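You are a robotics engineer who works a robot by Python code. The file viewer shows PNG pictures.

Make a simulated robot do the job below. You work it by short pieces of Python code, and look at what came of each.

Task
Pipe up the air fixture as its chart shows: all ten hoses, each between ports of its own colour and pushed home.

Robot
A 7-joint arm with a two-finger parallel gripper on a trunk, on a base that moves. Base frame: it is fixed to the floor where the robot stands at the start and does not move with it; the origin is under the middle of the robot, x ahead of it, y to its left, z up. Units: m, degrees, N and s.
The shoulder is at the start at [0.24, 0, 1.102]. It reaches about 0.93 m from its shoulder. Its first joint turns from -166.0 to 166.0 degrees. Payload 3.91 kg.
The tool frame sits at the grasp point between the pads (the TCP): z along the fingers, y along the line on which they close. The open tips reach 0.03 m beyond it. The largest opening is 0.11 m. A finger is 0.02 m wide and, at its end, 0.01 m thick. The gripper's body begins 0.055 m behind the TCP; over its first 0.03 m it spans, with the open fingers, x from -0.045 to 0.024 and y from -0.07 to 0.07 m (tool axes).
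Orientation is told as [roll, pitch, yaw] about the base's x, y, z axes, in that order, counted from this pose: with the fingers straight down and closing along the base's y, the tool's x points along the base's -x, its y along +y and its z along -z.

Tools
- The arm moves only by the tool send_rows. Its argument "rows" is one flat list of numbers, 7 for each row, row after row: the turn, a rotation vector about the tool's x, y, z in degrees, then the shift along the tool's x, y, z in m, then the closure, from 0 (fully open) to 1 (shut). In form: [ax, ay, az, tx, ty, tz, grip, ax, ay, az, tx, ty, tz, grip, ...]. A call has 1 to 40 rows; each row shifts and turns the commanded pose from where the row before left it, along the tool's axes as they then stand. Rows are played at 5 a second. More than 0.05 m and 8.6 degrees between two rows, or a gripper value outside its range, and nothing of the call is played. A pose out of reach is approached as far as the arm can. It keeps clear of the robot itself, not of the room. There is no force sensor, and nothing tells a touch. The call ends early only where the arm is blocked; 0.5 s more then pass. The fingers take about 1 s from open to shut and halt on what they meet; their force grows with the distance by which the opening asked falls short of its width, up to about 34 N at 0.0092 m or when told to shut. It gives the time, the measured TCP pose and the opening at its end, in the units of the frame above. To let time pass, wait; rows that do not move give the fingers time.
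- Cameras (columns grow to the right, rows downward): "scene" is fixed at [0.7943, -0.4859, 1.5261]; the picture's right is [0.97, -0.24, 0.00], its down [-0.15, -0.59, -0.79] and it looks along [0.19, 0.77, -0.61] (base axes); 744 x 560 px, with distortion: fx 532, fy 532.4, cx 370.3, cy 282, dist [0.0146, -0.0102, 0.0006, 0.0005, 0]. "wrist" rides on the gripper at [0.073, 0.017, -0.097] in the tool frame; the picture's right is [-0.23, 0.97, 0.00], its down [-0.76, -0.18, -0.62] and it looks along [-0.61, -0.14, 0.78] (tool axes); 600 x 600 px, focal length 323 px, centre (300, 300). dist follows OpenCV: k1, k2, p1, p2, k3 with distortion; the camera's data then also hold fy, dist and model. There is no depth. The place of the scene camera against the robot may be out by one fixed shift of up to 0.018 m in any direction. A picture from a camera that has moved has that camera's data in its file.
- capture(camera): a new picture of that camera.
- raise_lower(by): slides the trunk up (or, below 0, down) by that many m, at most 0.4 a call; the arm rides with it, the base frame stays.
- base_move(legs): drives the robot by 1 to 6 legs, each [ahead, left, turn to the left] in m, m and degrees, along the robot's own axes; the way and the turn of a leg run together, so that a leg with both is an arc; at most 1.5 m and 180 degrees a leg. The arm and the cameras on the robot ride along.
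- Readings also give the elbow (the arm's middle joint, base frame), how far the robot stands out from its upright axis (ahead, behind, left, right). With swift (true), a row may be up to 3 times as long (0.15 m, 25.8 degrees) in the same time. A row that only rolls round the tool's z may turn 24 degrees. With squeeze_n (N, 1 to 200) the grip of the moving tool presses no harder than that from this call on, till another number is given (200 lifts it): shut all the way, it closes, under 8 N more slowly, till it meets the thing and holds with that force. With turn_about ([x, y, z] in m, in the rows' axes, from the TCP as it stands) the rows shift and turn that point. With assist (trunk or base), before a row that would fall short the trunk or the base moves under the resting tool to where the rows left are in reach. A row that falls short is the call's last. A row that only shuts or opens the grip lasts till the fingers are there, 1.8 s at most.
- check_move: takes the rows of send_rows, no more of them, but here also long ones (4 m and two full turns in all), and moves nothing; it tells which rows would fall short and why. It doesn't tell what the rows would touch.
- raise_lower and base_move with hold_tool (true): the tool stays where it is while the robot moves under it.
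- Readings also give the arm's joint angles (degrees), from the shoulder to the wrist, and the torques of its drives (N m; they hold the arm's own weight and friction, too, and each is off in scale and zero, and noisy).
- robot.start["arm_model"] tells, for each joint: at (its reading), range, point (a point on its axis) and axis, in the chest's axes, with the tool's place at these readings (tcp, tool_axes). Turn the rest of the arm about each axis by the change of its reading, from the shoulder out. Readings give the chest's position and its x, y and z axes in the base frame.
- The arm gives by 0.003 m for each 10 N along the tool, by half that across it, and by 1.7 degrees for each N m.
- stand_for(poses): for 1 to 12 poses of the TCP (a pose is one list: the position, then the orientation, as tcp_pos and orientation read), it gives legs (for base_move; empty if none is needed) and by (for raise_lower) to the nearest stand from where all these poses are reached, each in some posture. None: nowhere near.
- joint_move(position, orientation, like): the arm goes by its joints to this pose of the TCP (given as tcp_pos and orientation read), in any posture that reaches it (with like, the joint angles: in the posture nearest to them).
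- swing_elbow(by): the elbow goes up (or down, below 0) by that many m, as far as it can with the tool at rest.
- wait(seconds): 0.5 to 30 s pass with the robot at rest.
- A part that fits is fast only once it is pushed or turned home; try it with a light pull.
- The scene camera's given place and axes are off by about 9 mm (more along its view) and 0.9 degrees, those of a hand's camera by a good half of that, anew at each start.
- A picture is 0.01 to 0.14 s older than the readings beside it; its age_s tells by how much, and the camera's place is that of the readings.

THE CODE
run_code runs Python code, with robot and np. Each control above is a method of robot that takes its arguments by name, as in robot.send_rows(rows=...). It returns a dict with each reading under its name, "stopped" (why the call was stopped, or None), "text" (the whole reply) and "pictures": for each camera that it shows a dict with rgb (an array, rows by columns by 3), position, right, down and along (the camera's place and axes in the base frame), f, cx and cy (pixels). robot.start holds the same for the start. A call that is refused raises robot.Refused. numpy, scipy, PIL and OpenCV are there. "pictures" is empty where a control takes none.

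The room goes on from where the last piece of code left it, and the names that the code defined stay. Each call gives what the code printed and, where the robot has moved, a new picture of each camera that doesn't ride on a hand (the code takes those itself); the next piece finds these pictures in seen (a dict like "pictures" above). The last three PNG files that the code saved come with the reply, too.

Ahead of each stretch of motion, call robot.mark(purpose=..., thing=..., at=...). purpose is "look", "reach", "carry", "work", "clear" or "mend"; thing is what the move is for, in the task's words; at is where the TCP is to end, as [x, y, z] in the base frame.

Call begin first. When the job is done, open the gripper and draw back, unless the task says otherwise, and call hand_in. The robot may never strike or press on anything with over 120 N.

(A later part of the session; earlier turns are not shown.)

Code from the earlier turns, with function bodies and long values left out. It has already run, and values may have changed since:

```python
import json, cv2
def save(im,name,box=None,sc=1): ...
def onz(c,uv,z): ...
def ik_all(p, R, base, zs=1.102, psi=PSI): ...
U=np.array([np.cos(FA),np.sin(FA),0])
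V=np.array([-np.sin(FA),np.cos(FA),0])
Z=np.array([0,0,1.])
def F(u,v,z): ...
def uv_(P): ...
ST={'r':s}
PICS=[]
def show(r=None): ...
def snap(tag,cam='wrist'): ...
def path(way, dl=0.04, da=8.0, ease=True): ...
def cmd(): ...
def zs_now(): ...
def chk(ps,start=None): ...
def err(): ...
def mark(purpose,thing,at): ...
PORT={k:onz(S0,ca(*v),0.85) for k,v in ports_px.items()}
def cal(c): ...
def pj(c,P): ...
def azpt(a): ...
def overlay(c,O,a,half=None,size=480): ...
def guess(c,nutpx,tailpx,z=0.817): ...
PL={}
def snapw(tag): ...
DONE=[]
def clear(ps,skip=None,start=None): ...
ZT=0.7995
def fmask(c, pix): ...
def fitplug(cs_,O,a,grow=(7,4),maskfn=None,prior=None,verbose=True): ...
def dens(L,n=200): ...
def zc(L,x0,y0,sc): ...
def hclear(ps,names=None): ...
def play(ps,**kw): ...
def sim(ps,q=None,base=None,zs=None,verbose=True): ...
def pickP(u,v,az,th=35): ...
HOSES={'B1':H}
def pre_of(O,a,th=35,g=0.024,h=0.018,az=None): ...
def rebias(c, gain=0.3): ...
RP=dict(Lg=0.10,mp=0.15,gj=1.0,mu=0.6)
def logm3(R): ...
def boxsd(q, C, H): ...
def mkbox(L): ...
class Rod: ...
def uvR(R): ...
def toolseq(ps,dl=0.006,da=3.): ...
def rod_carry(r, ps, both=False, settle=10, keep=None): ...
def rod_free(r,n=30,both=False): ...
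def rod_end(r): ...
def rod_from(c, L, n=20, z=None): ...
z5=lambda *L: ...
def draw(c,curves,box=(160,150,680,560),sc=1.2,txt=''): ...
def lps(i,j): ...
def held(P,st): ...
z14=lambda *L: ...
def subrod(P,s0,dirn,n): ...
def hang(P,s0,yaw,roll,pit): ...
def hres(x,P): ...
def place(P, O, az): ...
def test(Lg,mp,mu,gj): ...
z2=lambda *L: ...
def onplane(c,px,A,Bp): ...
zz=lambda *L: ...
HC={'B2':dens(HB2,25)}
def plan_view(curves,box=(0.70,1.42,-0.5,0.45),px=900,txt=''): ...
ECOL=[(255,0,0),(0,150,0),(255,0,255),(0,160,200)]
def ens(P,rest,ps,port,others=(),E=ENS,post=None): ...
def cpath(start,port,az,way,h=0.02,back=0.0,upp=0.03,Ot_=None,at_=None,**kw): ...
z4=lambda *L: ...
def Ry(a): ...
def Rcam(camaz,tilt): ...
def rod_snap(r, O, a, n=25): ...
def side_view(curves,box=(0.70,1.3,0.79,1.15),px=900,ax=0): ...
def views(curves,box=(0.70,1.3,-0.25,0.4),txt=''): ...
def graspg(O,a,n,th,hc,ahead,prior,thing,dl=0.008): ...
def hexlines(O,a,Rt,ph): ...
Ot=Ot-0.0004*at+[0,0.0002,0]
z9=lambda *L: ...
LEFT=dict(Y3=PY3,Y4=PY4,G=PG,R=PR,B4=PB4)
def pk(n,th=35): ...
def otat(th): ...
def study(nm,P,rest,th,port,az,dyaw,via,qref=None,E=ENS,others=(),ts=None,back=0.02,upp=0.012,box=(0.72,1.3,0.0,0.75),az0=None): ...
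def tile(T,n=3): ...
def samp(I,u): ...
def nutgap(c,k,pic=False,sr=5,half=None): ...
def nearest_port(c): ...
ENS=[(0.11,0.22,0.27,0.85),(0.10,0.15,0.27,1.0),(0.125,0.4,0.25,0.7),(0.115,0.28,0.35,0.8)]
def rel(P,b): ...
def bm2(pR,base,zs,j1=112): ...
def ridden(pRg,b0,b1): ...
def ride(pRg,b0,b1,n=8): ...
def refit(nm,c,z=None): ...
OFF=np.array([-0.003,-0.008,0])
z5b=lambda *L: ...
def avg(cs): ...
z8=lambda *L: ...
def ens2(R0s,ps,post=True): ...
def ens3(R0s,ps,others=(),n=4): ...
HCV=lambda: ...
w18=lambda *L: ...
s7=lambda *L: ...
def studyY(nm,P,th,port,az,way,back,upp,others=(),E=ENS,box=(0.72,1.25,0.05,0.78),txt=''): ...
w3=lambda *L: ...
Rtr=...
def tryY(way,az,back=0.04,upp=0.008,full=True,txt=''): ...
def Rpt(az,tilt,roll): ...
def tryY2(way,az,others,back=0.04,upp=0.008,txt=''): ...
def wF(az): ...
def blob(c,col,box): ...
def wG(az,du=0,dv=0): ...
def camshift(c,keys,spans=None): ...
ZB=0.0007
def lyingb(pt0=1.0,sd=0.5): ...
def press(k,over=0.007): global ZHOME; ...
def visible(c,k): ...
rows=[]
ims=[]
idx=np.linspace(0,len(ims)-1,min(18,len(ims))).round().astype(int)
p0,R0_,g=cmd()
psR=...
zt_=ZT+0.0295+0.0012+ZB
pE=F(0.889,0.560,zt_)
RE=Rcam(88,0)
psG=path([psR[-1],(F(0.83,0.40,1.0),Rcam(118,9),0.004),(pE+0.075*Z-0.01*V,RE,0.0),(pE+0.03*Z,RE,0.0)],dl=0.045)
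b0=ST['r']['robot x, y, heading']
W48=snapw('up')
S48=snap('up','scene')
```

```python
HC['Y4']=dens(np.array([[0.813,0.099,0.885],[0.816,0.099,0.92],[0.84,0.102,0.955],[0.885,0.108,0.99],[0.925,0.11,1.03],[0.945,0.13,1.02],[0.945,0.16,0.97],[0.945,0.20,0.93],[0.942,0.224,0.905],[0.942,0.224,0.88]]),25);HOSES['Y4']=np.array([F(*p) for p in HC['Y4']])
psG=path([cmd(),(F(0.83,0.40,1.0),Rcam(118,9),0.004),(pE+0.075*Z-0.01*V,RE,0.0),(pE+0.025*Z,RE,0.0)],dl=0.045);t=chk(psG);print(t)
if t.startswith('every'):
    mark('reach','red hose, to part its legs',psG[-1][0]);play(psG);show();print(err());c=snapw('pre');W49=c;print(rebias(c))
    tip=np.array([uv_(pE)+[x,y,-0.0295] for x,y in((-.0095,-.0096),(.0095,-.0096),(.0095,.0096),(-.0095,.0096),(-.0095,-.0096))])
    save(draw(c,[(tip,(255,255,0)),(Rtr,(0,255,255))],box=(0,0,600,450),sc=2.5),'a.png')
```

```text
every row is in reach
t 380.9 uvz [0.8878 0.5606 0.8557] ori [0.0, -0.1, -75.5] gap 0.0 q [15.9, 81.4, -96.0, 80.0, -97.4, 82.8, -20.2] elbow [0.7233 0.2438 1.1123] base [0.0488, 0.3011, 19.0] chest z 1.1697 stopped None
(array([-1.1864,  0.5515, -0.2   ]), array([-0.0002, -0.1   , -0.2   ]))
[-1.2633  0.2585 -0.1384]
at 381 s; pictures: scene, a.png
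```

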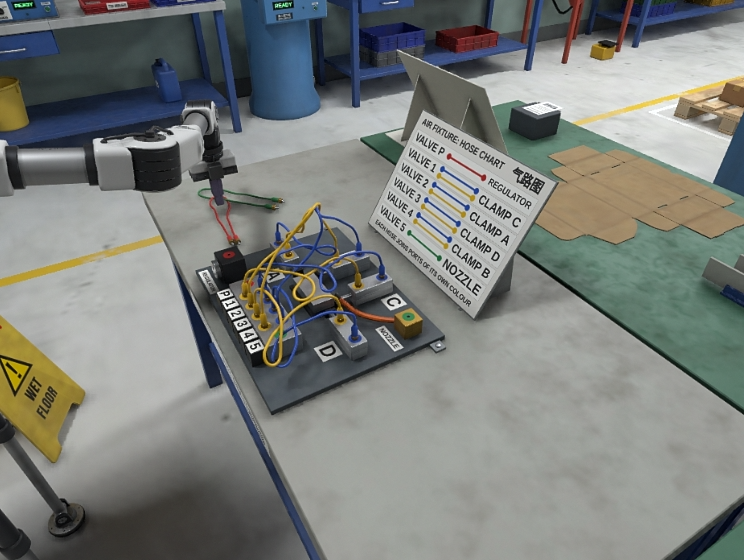

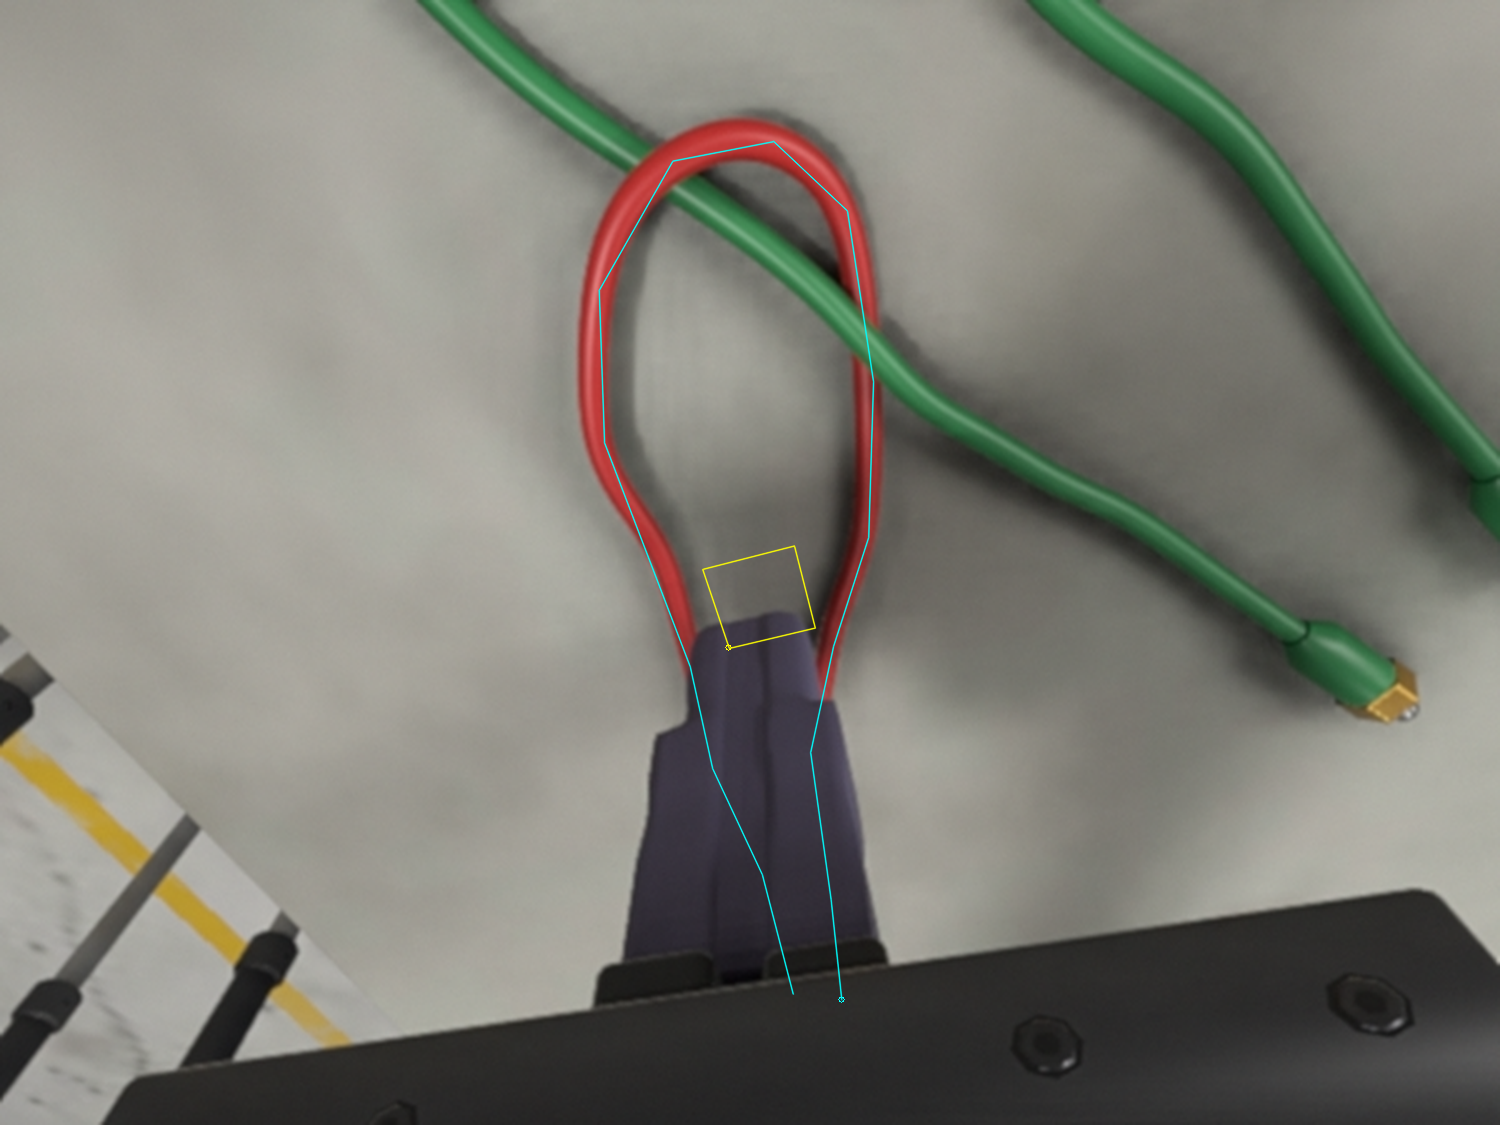

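```python
p1=F(0.890,0.565,zt_);p2=F(0.900,0.505,zt_)
ps=path([cmd(),(p1,RE,0.0)],dl=0.01);ps+=path([ps[-1],(p2,Rcam(92,0),0.06)],dl=0.011,ease=False);ps+=[ps[-1]]
clear(ps);t=chk(ps);print(t)
if t.startswith('every'):
    mark('work','red hose, to part its legs',p2);play(ps);show();print(err());c=snapw('spread');S50=snap('spread','scene')
    save(c['rgb'],'a.png',(0,0,600,450),2);save(S50['rgb'],'b.png',(160,160,320,270),8)
```

```text
clear {'fing': (0, 'box0', 3), 'body': (85, 'box0', 7), 'cam': (115, 'box0', 7), 'wrist': (150, 'box0', 3)} of 11
every row is in reach
t 383.4 uvz [0.8996 0.5057 0.8308] ori [-0.1, 0.0, -71.6] gap 0.0604 q [22.6, 80.3, -98.8, 82.1, -98.5, 80.1, -28.1] elbow [0.7147 0.2033 1.1038] base [0.0489, 0.3011, 19.0] chest z 1.1697 stopped None
(array([-0.3965,  0.7393, -0.1   ]), array([ 0.1   , -0.0001, -0.1   ]))
at 383 s; pictures: scene, a.png, b.png
```

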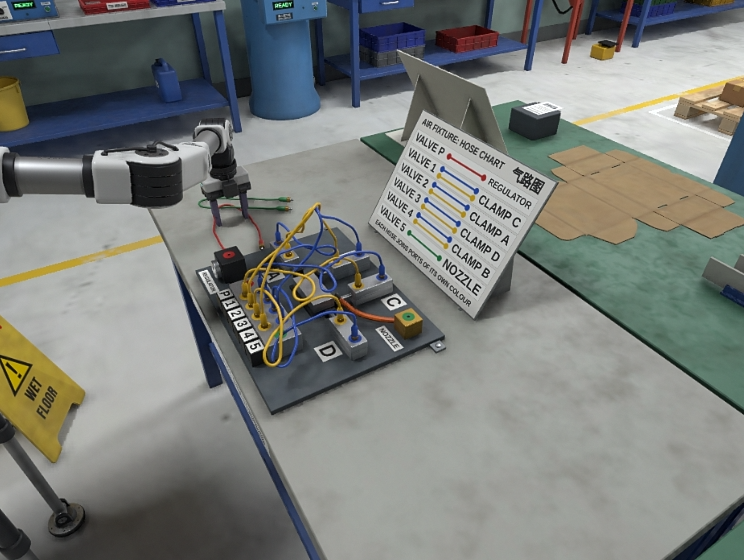

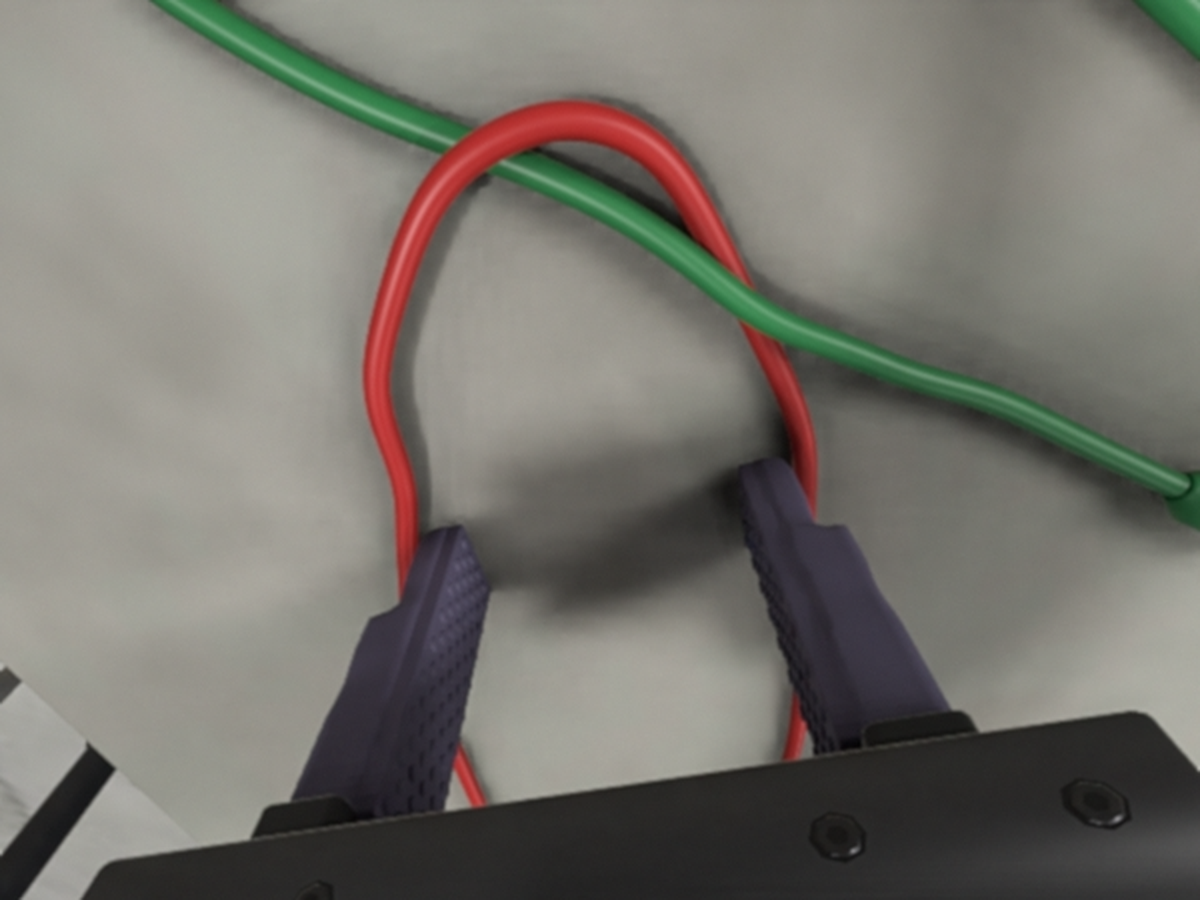

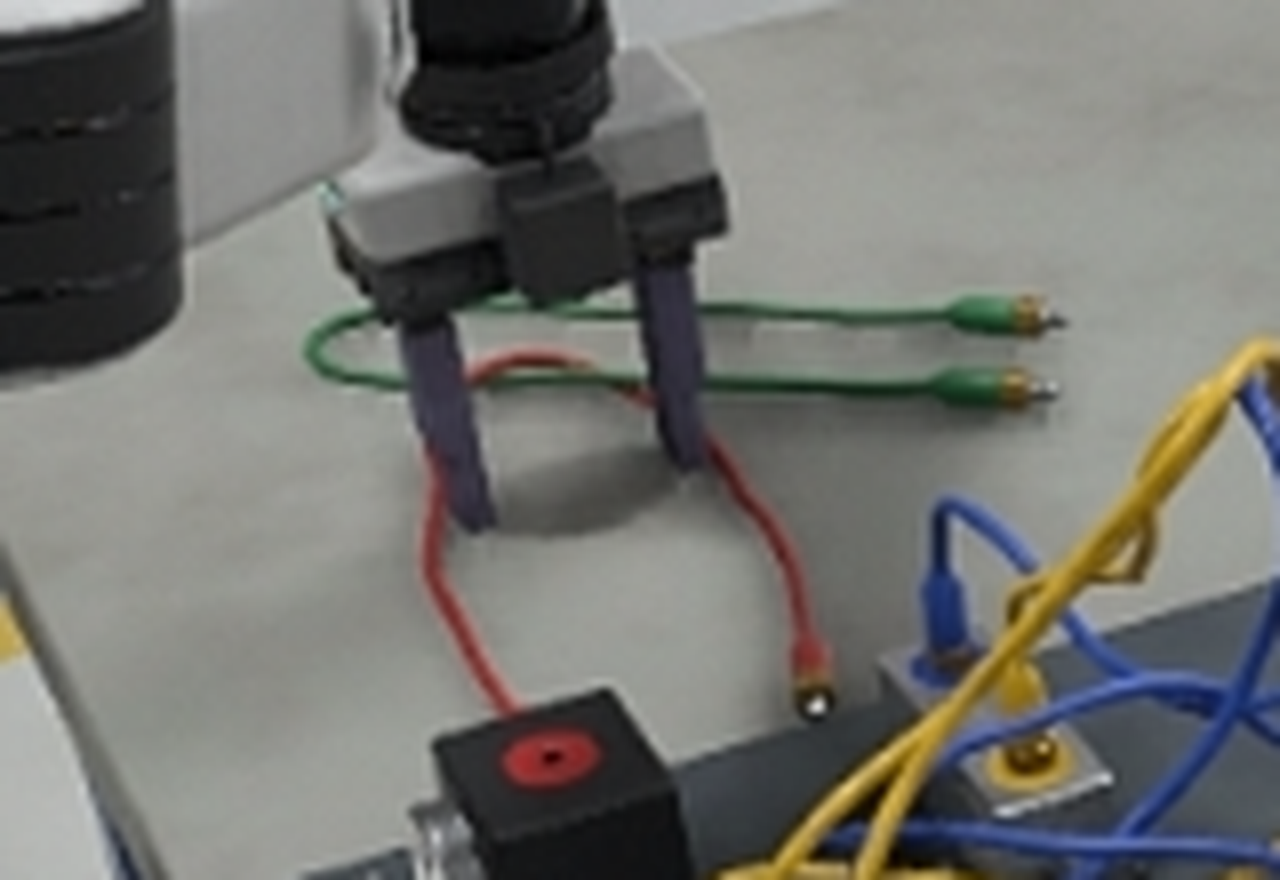

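```python
cS=cal(S50);s8=lambda *L:zc(L,160,160,8)
gn,gt=[uv_(onz(cS,p,0.806))+np.r_[OFF[:2],0] for p in s8((1030,390),(935,385))];print(OFF,gn,gt,np.degrees(np.arctan2(*(gn-gt)[1::-1])))
p0,R0_,g=cmd()
ps=[(p0,R0_,0.045)]+path([(p0,R0_,0.045),(p0+0.03*Z,Rcam(88,-2),0.032),(F(0.915,0.50,0.93),Rcam(45,-14),0.024),(F(0.935,0.50,0.965),Rcam(-5,-28),0.024)],dl=0.04);sim(ps);clear(ps[2:]);hclear(ps,['B4','Y4']);t=chk(ps);print(t)
if t.startswith('every'):
    mark('reach','green hose plug, to unhook it from the red hose',F(*gn));play(ps);show();W51=snapw('way');S51=snap('way','scene')
    save(W51['rgb'],'a.png',(0,0,600,450),3);save(S51['rgb'],'b.png',(160,160,320,270),8)
```

```text
[-0.003 -0.008  0.   ] [1.0417 0.4714 0.806 ] [1.0158 0.4902 0.806 ] -35.87267274551789
n 15 q [  27.   86.  -90.  100. -122.   86.   81.] margin 28 (j6 row 14) maxstep 9 arm clear 143 ('elbow', 'box3', 0) elbow [0.71 0.17 1.14]
clear {'fing': (47, 'box0', 0), 'body': (130, 'box0', 0), 'cam': (168, 'box0', 0), 'wrist': (193, 'box0', 0)} of 13
hose clear {'B4': (168, 'body', 7, [0.94, 0.28, 0.9]), 'Y4': (213, 'body', 8, [0.94, 0.22, 0.91])}
every row is in reach
t 387.7 uvz [0.9344 0.5006 0.9646] ori [-0.2, 28.1, -168.7] gap 0.0244 q [27.7, 86.6, -90.1, 99.6, -121.0, 85.4, 80.8] elbow [0.7093 0.1716 1.1419] base [0.0489, 0.3011, 19.0] chest z 1.1662 stopped None
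at 388 s; pictures: scene, a.png, b.png
```

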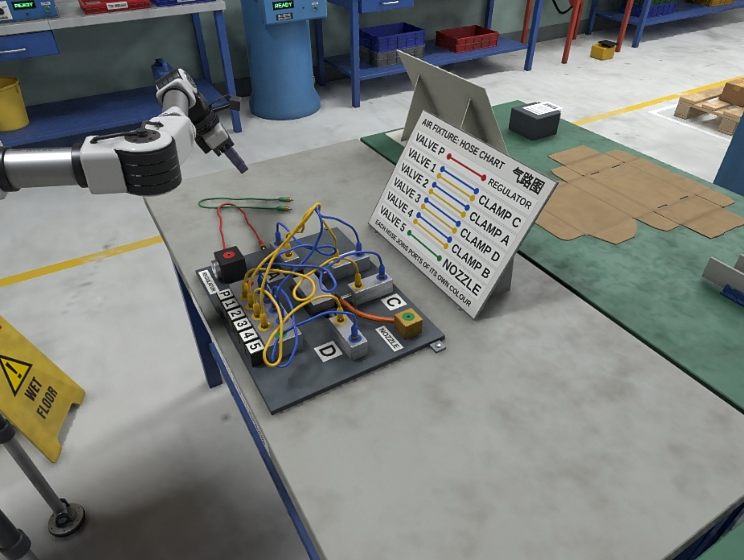

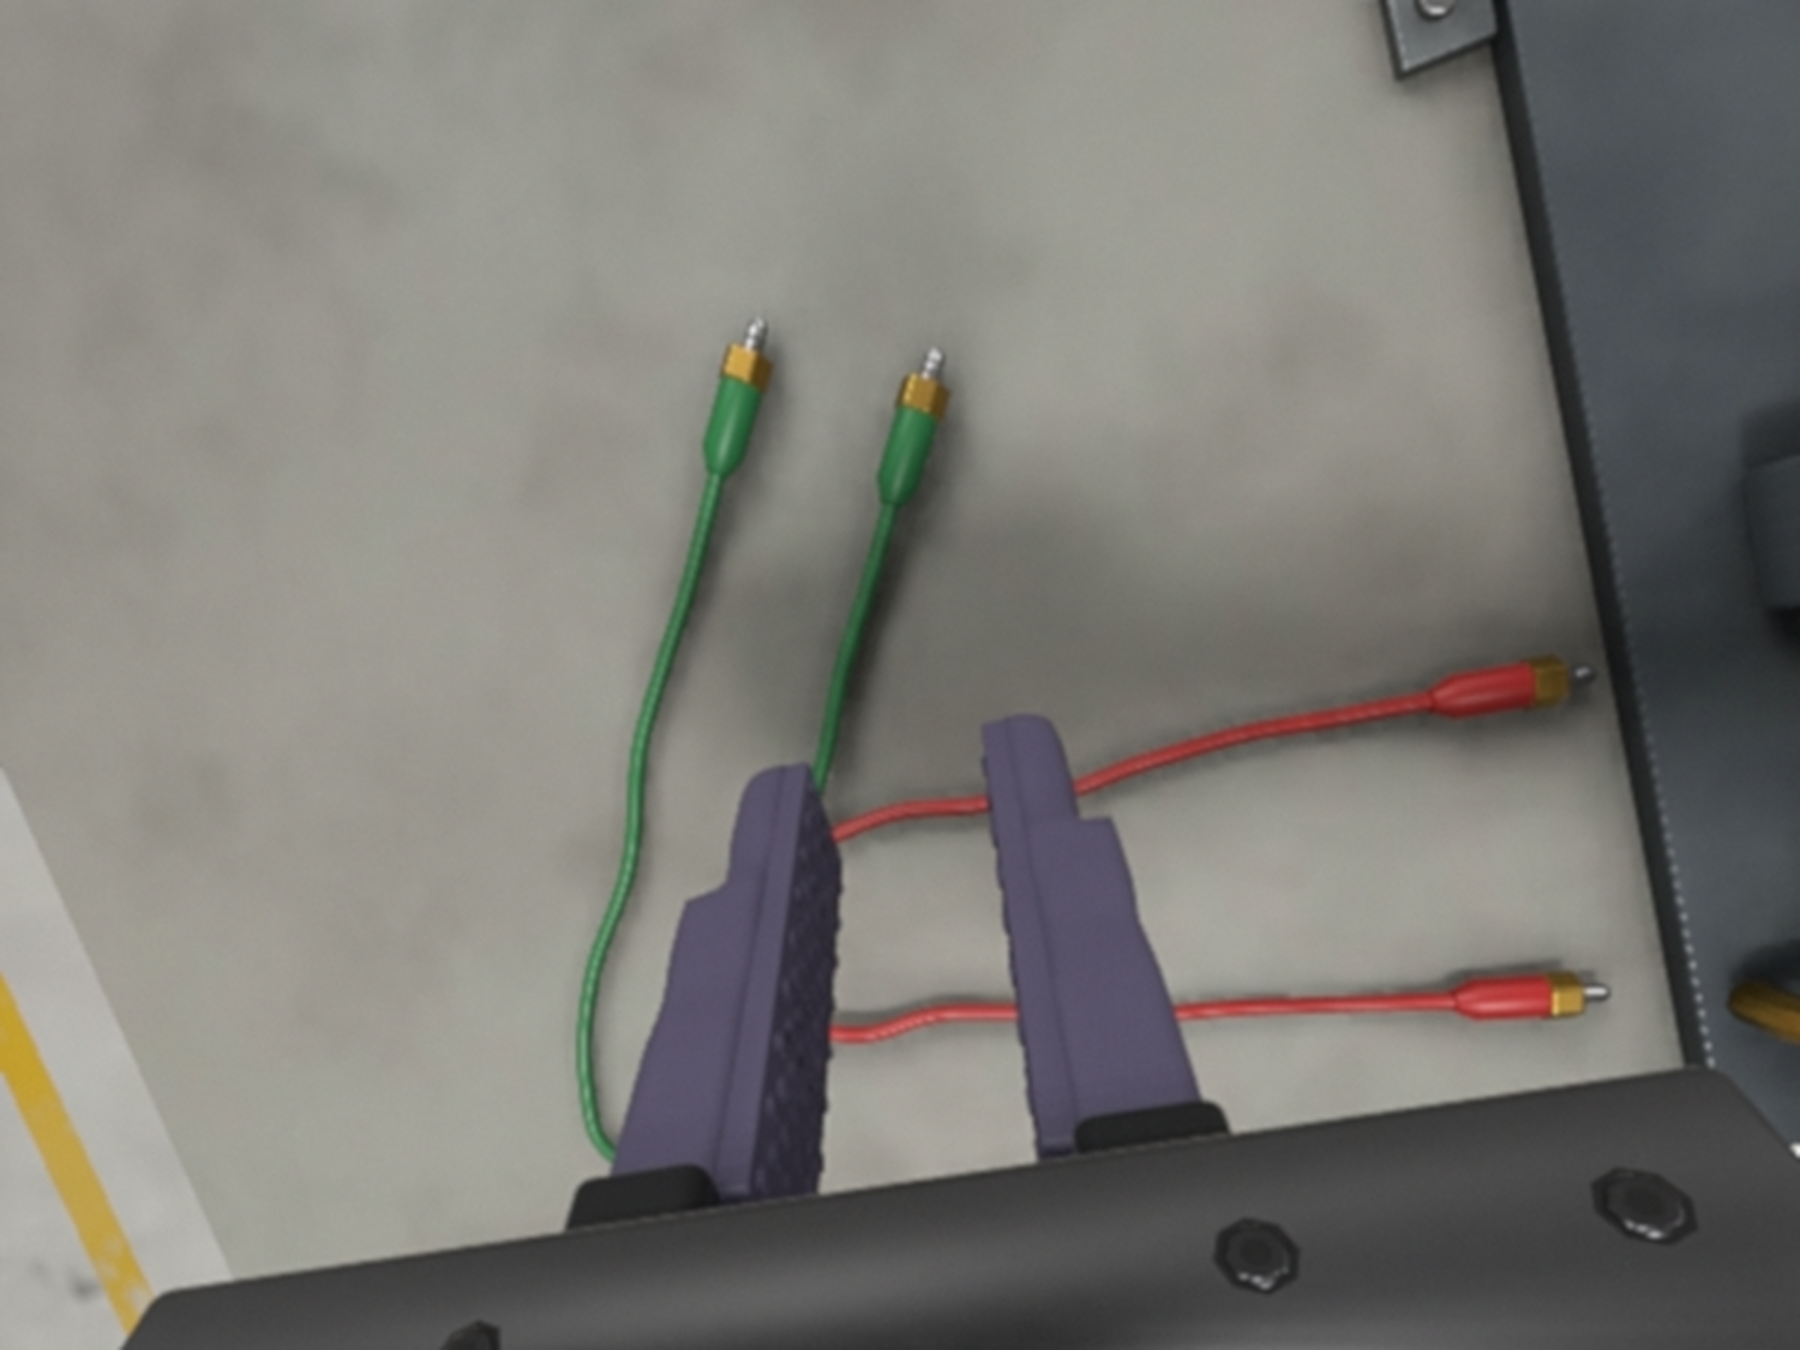

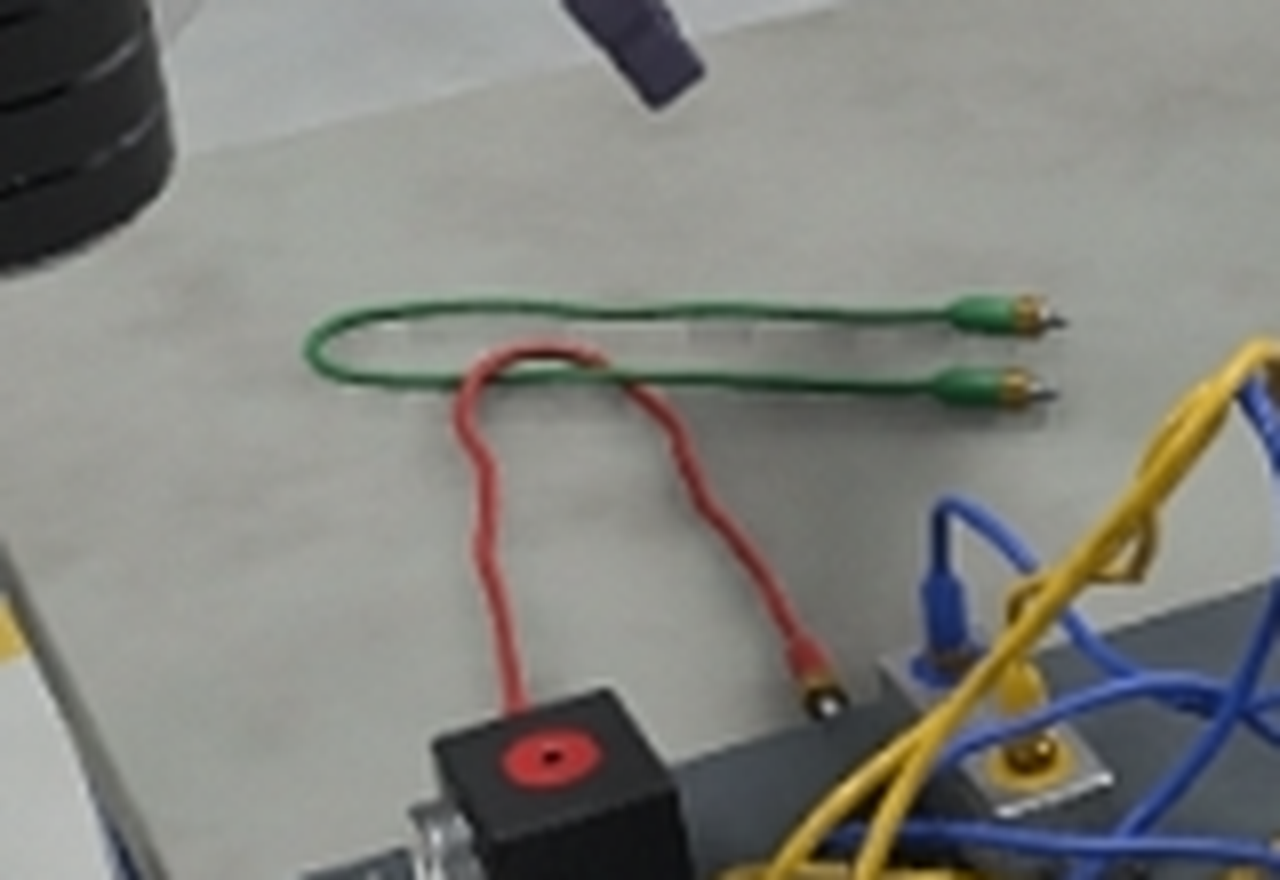

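```python
c7=cal(W51);cS=cal(S51)
for nm,n_,t_ in (('Ga',(925,395),(895,505)),('Gb',(748,365),(720,472)),('Rb',(1550,680),(1435,700)),('Ra',(1568,993),(1458,999))):
    O,a=fitplug([c7],*guess(c7,w3(n_)[0],w3(t_)[0],0.8068),prior=lyingb(),maskfn=fmask);PL[nm]=(O,a)
def tr(c,L,off=0): return np.array([uv_(onz(c,p,ZT+0.0045)) for p in L])+off
def shape(P,n=20):
    P=dens(P,400);s=np.r_[0,np.cumsum(np.linalg.norm(np.diff(P,axis=0),axis=1))];ss=np.r_[0,np.linspace(0.032,s[-1]-0.032,n+1),s[-1]];P=np.array([np.interp(ss,s,P[:,k]) for k in range(3)]).T;P[:,2]=ZT+0.0062;print('length',round(s[-1],3));return P
ra=tr(c7,w3((1458,999),(1300,1005),(1180,1011),(1015,1013),(940,1015),(860,1035)));rb=tr(c7,w3((840,832),(900,812),(985,802),(1080,787),(1160,757),(1270,727),(1435,700)))
rm=tr(cS,s8((470,385),(500,358),(545,349),(595,358),(630,388)),OFF);print(ra.round(3),rm.round(3),rb.round(3),tr(cS,s8((485,470),(463,420),(668,420),(700,500)),OFF).round(3))
ga=tr(cS,s8((935,385),(800,383),(680,379),(600,375),(470,382),(380,381),(330,372),(313,352),(335,325),(390,310),(490,305),(620,314),(720,310),(850,316),(950,314)),OFF);print(ga.round(3))
print(tr(c7,w3((895,505),(850,650),(820,780),(720,472),(640,750),(630,870),(595,965),(585,1080),(610,1155))).round(3))
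pre=pre_of(*PL['Ga'],th=45,g=0.022,h=0.02)
ps=path([cmd(),(pre[0]+0.04*Z-0.025*PL['Ga'][1],Rcam(azpt(PL['Ga'][1])[0]+4,-42),0.022),pre],dl=0.04);sim(ps);clear(ps);t=chk(ps);print(t)
if t.startswith('every'):
    play(ps);show();c=snapw('pre');print(rebias(c));O,a=fitplug([cal(c)],*PL['Ga'],prior=lyingb(),maskfn=fmask)
    save(np.hstack([cv2.resize(c['rgb'],(640,640)),overlay(cal(c),O,a,half=40,size=640)]),'a.png')
```

```text
O [1.0444 0.4787 0.8068] az,pitch [-34.9   1.1] sd [0.1 0.1 0.1] [0.3 0.5] shift []
O [1.0668 0.522  0.8068] az,pitch [-36.4   1.1] sd [0.1 0.1 0.1] [0.4 0.5] shift []
O [0.9216 0.341  0.8068] az,pitch [-97.    0.9] sd [0.1 0.1 0.1] [0.2 0.5] shift []
O [0.8351 0.352  0.8068] az,pitch [-101.3    0.9] sd [0.1 0.1 0.1] [0.3 0.5] shift []
[[0.84  0.38  0.804]
 [0.85  0.423 0.804]
 [0.857 0.456 0.804]
 [0.869 0.503 0.804]
 [0.874 0.525 0.804]
 [0.874 0.551 0.804]] [[0.883 0.571 0.804]
 [0.897 0.583 0.804]
 [0.912 0.581 0.804]
 [0.925 0.567 0.804]
 [0.929 0.542 0.804]] [[0.936 0.538 0.804]
 [0.937 0.519 0.804]
 [0.932 0.495 0.804]
 [0.929 0.467 0.804]
 [0.931 0.444 0.804]
 [0.93  0.413 0.804]
 [0.925 0.37  0.804]] [[0.871 0.516 0.804]
 [0.875 0.55  0.804]
 [0.933 0.516 0.804]
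 [0.925 0.463 0.804]]
[[1.017 0.494 0.804]
 [0.979 0.517 0.804]
 [0.945 0.54  0.804]
 [0.923 0.556 0.804]
 [0.884 0.573 0.804]
 [0.858 0.588 0.804]
 [0.846 0.602 0.804]
 [0.844 0.618 0.804]
 [0.856 0.633 0.804]
 [0.875 0.634 0.804]
 [0.905 0.62  0.804]
 [0.942 0.592 0.804]
 [0.972 0.577 0.804]
 [1.009 0.551 0.804]
 [1.039 0.536 0.804]]
[[1.018 0.496 0.804]
 [0.985 0.52  0.804]
 [0.952 0.539 0.804]
 [1.042 0.54  0.804]
 [0.976 0.589 0.804]
 [0.943 0.604 0.804]
 [0.918 0.626 0.804]
 [0.883 0.643 0.804]
 [0.856 0.643 0.804]]
n 6 q [  10.   78. -101.   71. -141.   87.  108.] margin 22 (j5 row 5) maxstep 8 arm clear 134 ('elbow', 'box3', 5) elbow [0.72 0.28 1.09]
clear {'fing': (19, 'box0', 5), 'body': (57, 'box0', 5), 'cam': (164, 'box0', 5), 'wrist': (100, 'box0', 5)} of 6
every row is in reach
t 389.3 uvz [1.0163 0.4972 0.8475] ori [-0.3, 45.1, 161.3] gap 0.0222 q [10.2, 78.3, -101.5, 70.7, -141.8, 86.8, 107.7] elbow [0.7198 0.2768 1.0877] base [0.0489, 0.3011, 19.0] chest z 1.1662 stopped None
[-0.1132 -0.7155 -0.2411]
O [1.0457 0.4786 0.8067] az,pitch [-35.2   1.4] sd [0.1 0.1 0.1] [0.2 0.4] shift []
at 389 s; pictures: scene, a.png
```

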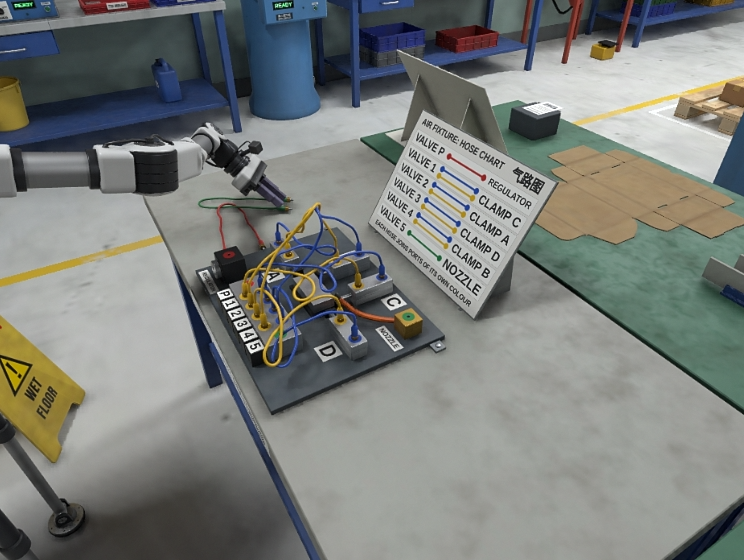

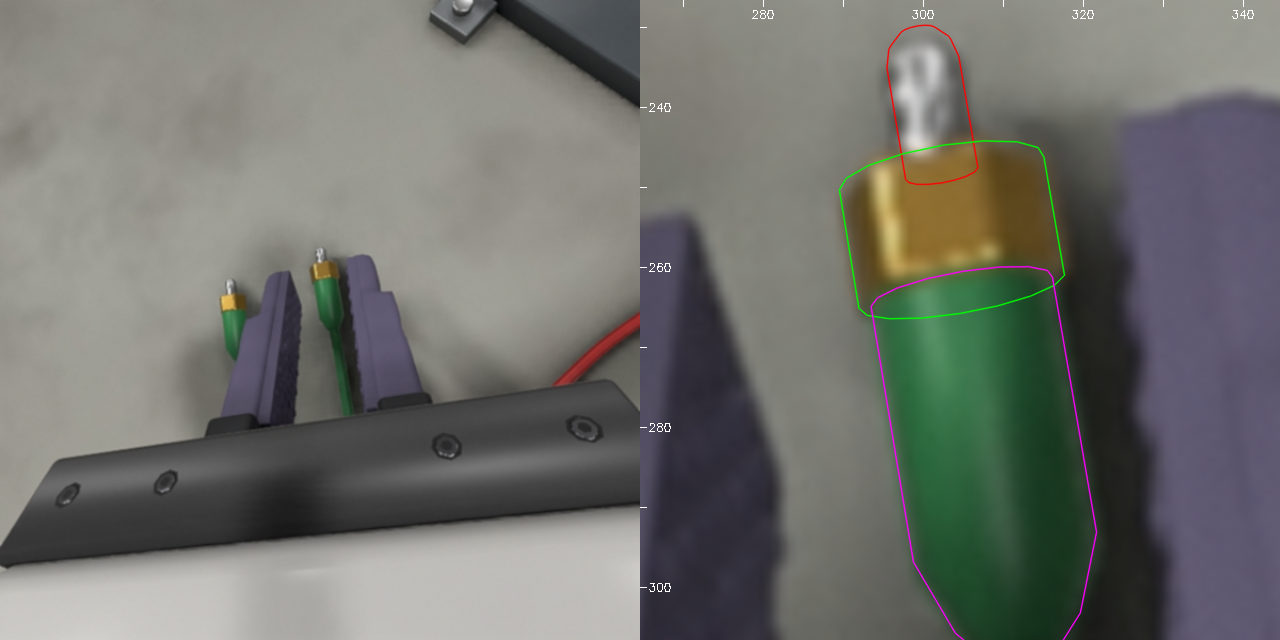

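```python
LEFT['R']=shape(np.vstack([uv_(PL['Ra'][0]),ra,rm,rb,uv_(PL['Rb'][0])]))
gb=tr(c7,w3((610,1155),(585,1080),(595,965),(630,870),(640,750),(720,472)))
LEFT['G']=shape(np.vstack([uv_(PL['Ga'][0]),ga[:7]+[0,0.003,0],[[0.843,0.625,0.804]],gb,uv_(PL['Gb'][0])]))
graspg(O,a,Z,45,0.0056,0.006,lyingb(),'green hose plug, to unhook it from the red hose')
p0,R0_,_=cmd()
def holdP(u,v,z,az,th=45):
    R=Rcam(az,th-90);return (F(u,v,z)-R@Ot,R,0)
def swing(ue,ve,aze):
    return path([cmd(),holdP(1.037,0.472,0.826,-39),holdP(0.985,0.42,0.838,-61),holdP(ue+0.02,ve,0.832,aze+8),holdP(ue,ve,0.8085,aze)],dl=0.025,da=6)
T=[]
for tgt in ((0.882,0.395,-93),(0.882,0.41,-88)):
    ps=swing(*tgt);sim(ps);clear(ps[2:]);out=[]
    for e in ENS[:3]:
        RP.update(zip(('Lg','mp','mu','gj'),e));r=Rod(LEFT['G'],LEFT['G']);r.done=list(DONE);rod_free(r,3);rod_carry(r,[cmd()]+ps);out.append(r);print(rod_end(r))
    T.append(plan_view([(LEFT['G'],(120,200,120)),(LEFT['R'],(255,100,100))]+[(r.nodes(),c_) for r,c_ in zip(out,ECOL)],box=(0.78,1.15,0.28,0.72),px=1700))
RP.update(zip(('Lg','mp','mu','gj'),ENS[0]));save(np.hstack(T),'a.png');print(chk(ps))
```

```text
length 0.512
length 0.53
clear {'fing': (-1, 'box0', 0), 'body': (35, 'box0', 0), 'cam': (143, 'box0', 0), 'wrist': (78, 'box0', 0)} of 1
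t 391.1 uvz [1.0161 0.4984 0.8285] ori [0.0, 46.4, 161.4] gap 0.0125 q [8.8, 76.8, -102.8, 68.2, -143.6, 85.6, 108.8] elbow [0.7176 0.2877 1.0758] base [0.0489, 0.3011, 19.0] chest z 1.1662 stopped None
(array([-1.6338,  0.1622,  0.5759]), array([ 0.2301,  0.0065, -0.2191]))
O [1.0445 0.4789 0.8067] az,pitch [-36.1   0.9] sd [0.1 0.1 0.1] [0.2 0.5] shift []
in hand [ 7.6  0.2 39.6] [0.7013 0.0185 0.7126] theta 44.5
n 11 q [  11.   79. -105.   72. -112.  115.  159.] margin 0 (j6 row 10) maxstep 9 arm clear 117 ('elbow', 'box3', 6) elbow [0.72 0.27 1.09]
clear {'fing': (2, 'box0', 8), 'body': (40, 'box0', 8), 'cam': (147, 'box0', 8), 'wrist': (84, 'box0', 8)} of 9
(array([1.068, 0.522, 0.806]), -31, 0)
(array([1.068, 0.522, 0.806]), -32, 0)
(array([1.067, 0.522, 0.805]), -32, 0)
n 11 q [  10.   78. -104.   74. -115.  115.  156.] margin 0 (j6 row 10) maxstep 8 arm clear 120 ('elbow', 'box3', 6) elbow [0.72 0.28 1.08]
clear {'fing': (2, 'box0', 8), 'body': (40, 'box0', 8), 'cam': (147, 'box0', 8), 'wrist': (84, 'box0', 8)} of 9
(array([1.065, 0.522, 0.806]), -35, 0)
(array([1.065, 0.522, 0.806]), -34, 0)
(array([1.065, 0.521, 0.805]), -35, 0)
every row is in reach
at 391 s; pictures: scene, b.png, a.png
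```

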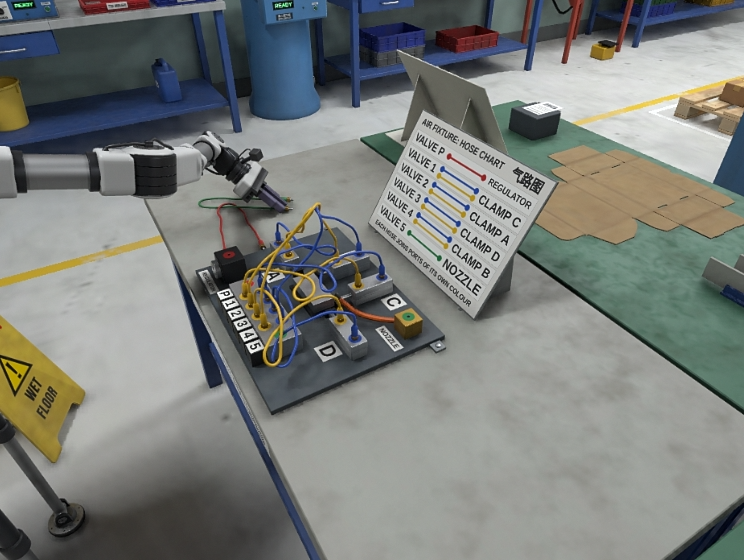

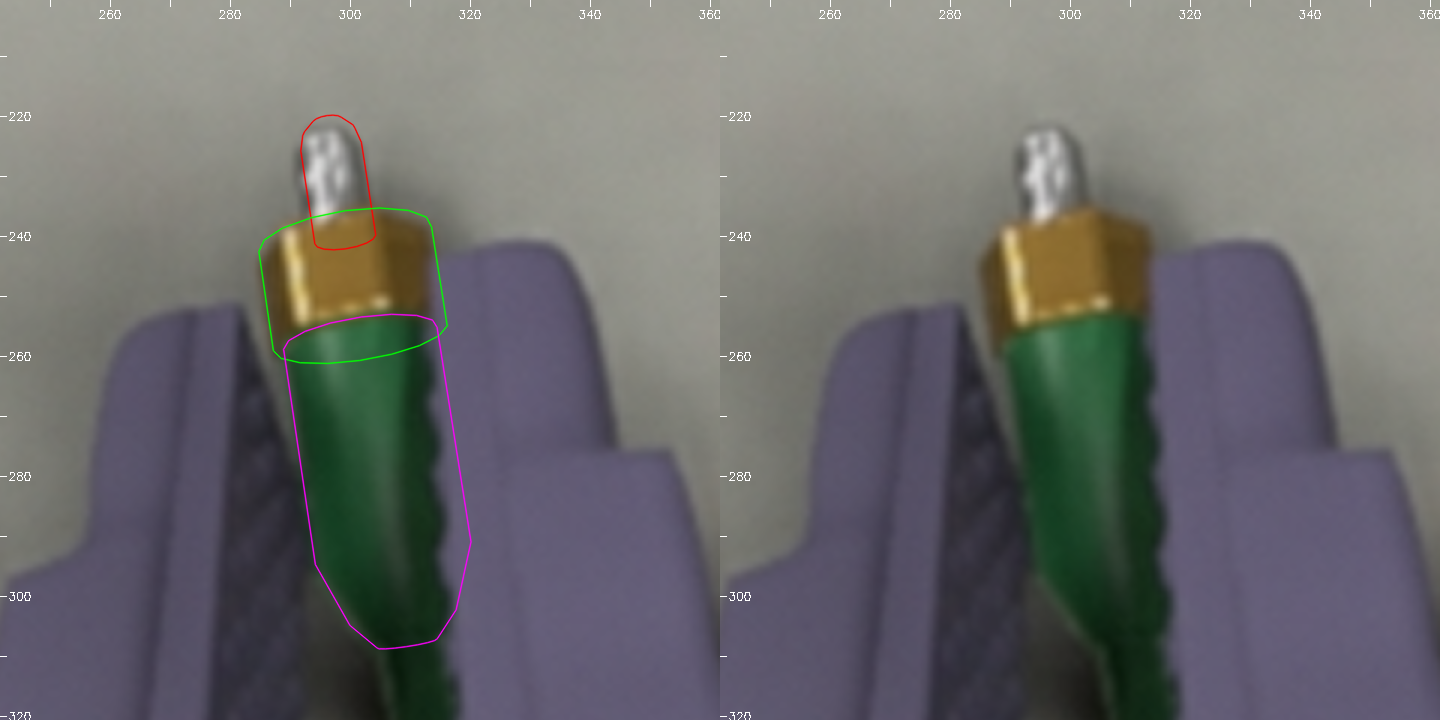

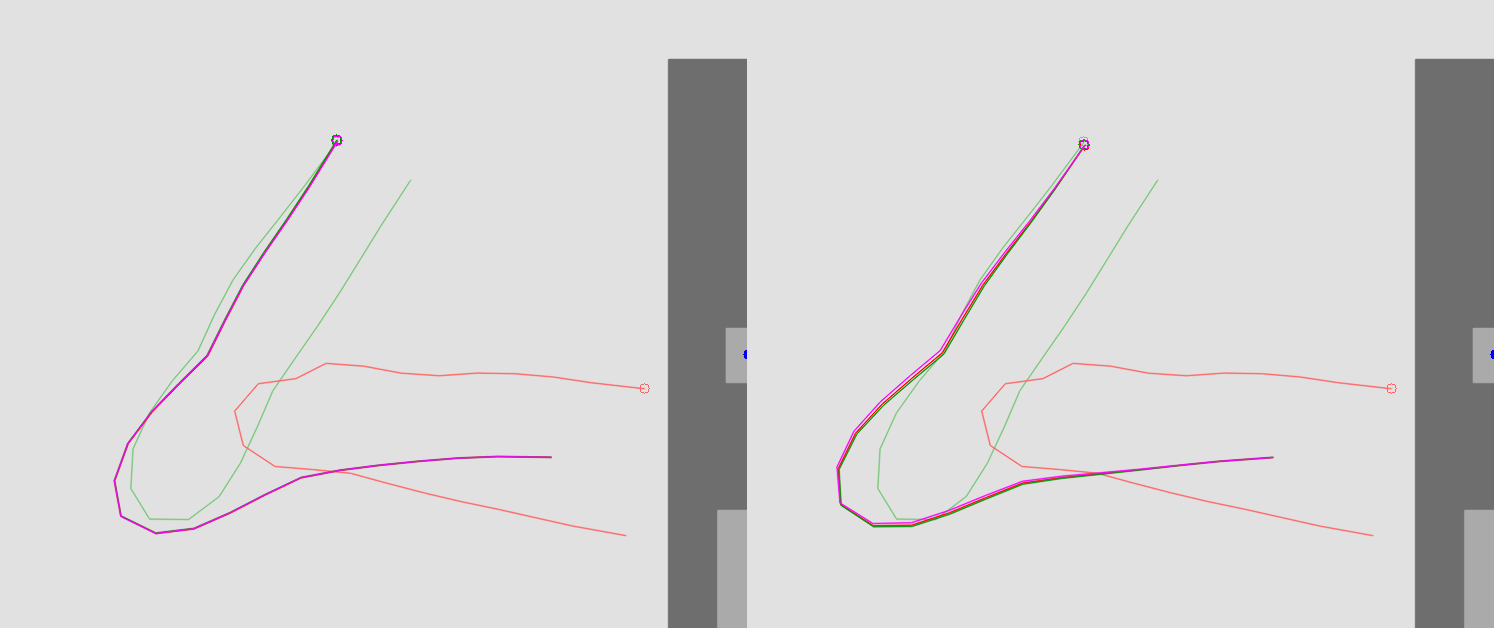

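```python
ps=path([cmd(),holdP(1.037,0.472,0.823,-39),holdP(0.99,0.425,0.830,-58),holdP(0.925,0.40,0.830,-77),holdP(0.895,0.396,0.820,-84),holdP(0.890,0.396,0.8080,-85)],dl=0.025,da=6)
sim(ps);clear(ps[2:]);t=chk(ps);print(t)
if t.startswith('every'):
    mark('carry','green hose plug, to unhook it from the red hose',ps[-1][0]);play(ps);show();print(err());c=snapw('laid');S52=snap('laid','scene')
    save(c['rgb'],'a.png',(0,0,600,450),2);save(S52['rgb'],'b.png',(160,160,320,270),8)
```

```text
n 10 q [  12.   78. -104.   76. -119.  115.  153.] margin 0 (j6 row 8) maxstep 10 arm clear 111 ('elbow', 'box3', 6) elbow [0.72 0.26 1.08]
clear {'fing': (2, 'box0', 7), 'body': (40, 'box0', 7), 'cam': (147, 'box0', 7), 'wrist': (83, 'box0', 7)} of 8
every row is in reach
t 393.6 uvz [0.8864 0.4293 0.83  ] ori [0.1, 44.8, 111.4] gap 0.0125 q [10.0, 84.9, -113.5, 75.9, -107.6, 107.1, 155.9] elbow [0.7258 0.2763 1.1224] base [0.0489, 0.3011, 19.0] chest z 1.1665 stopped None
(array([-0.5832,  0.0518, -0.6525]), array([-0.0294, -0.1999, -0.071 ]))
at 394 s; pictures: scene, a.png, b.png
```

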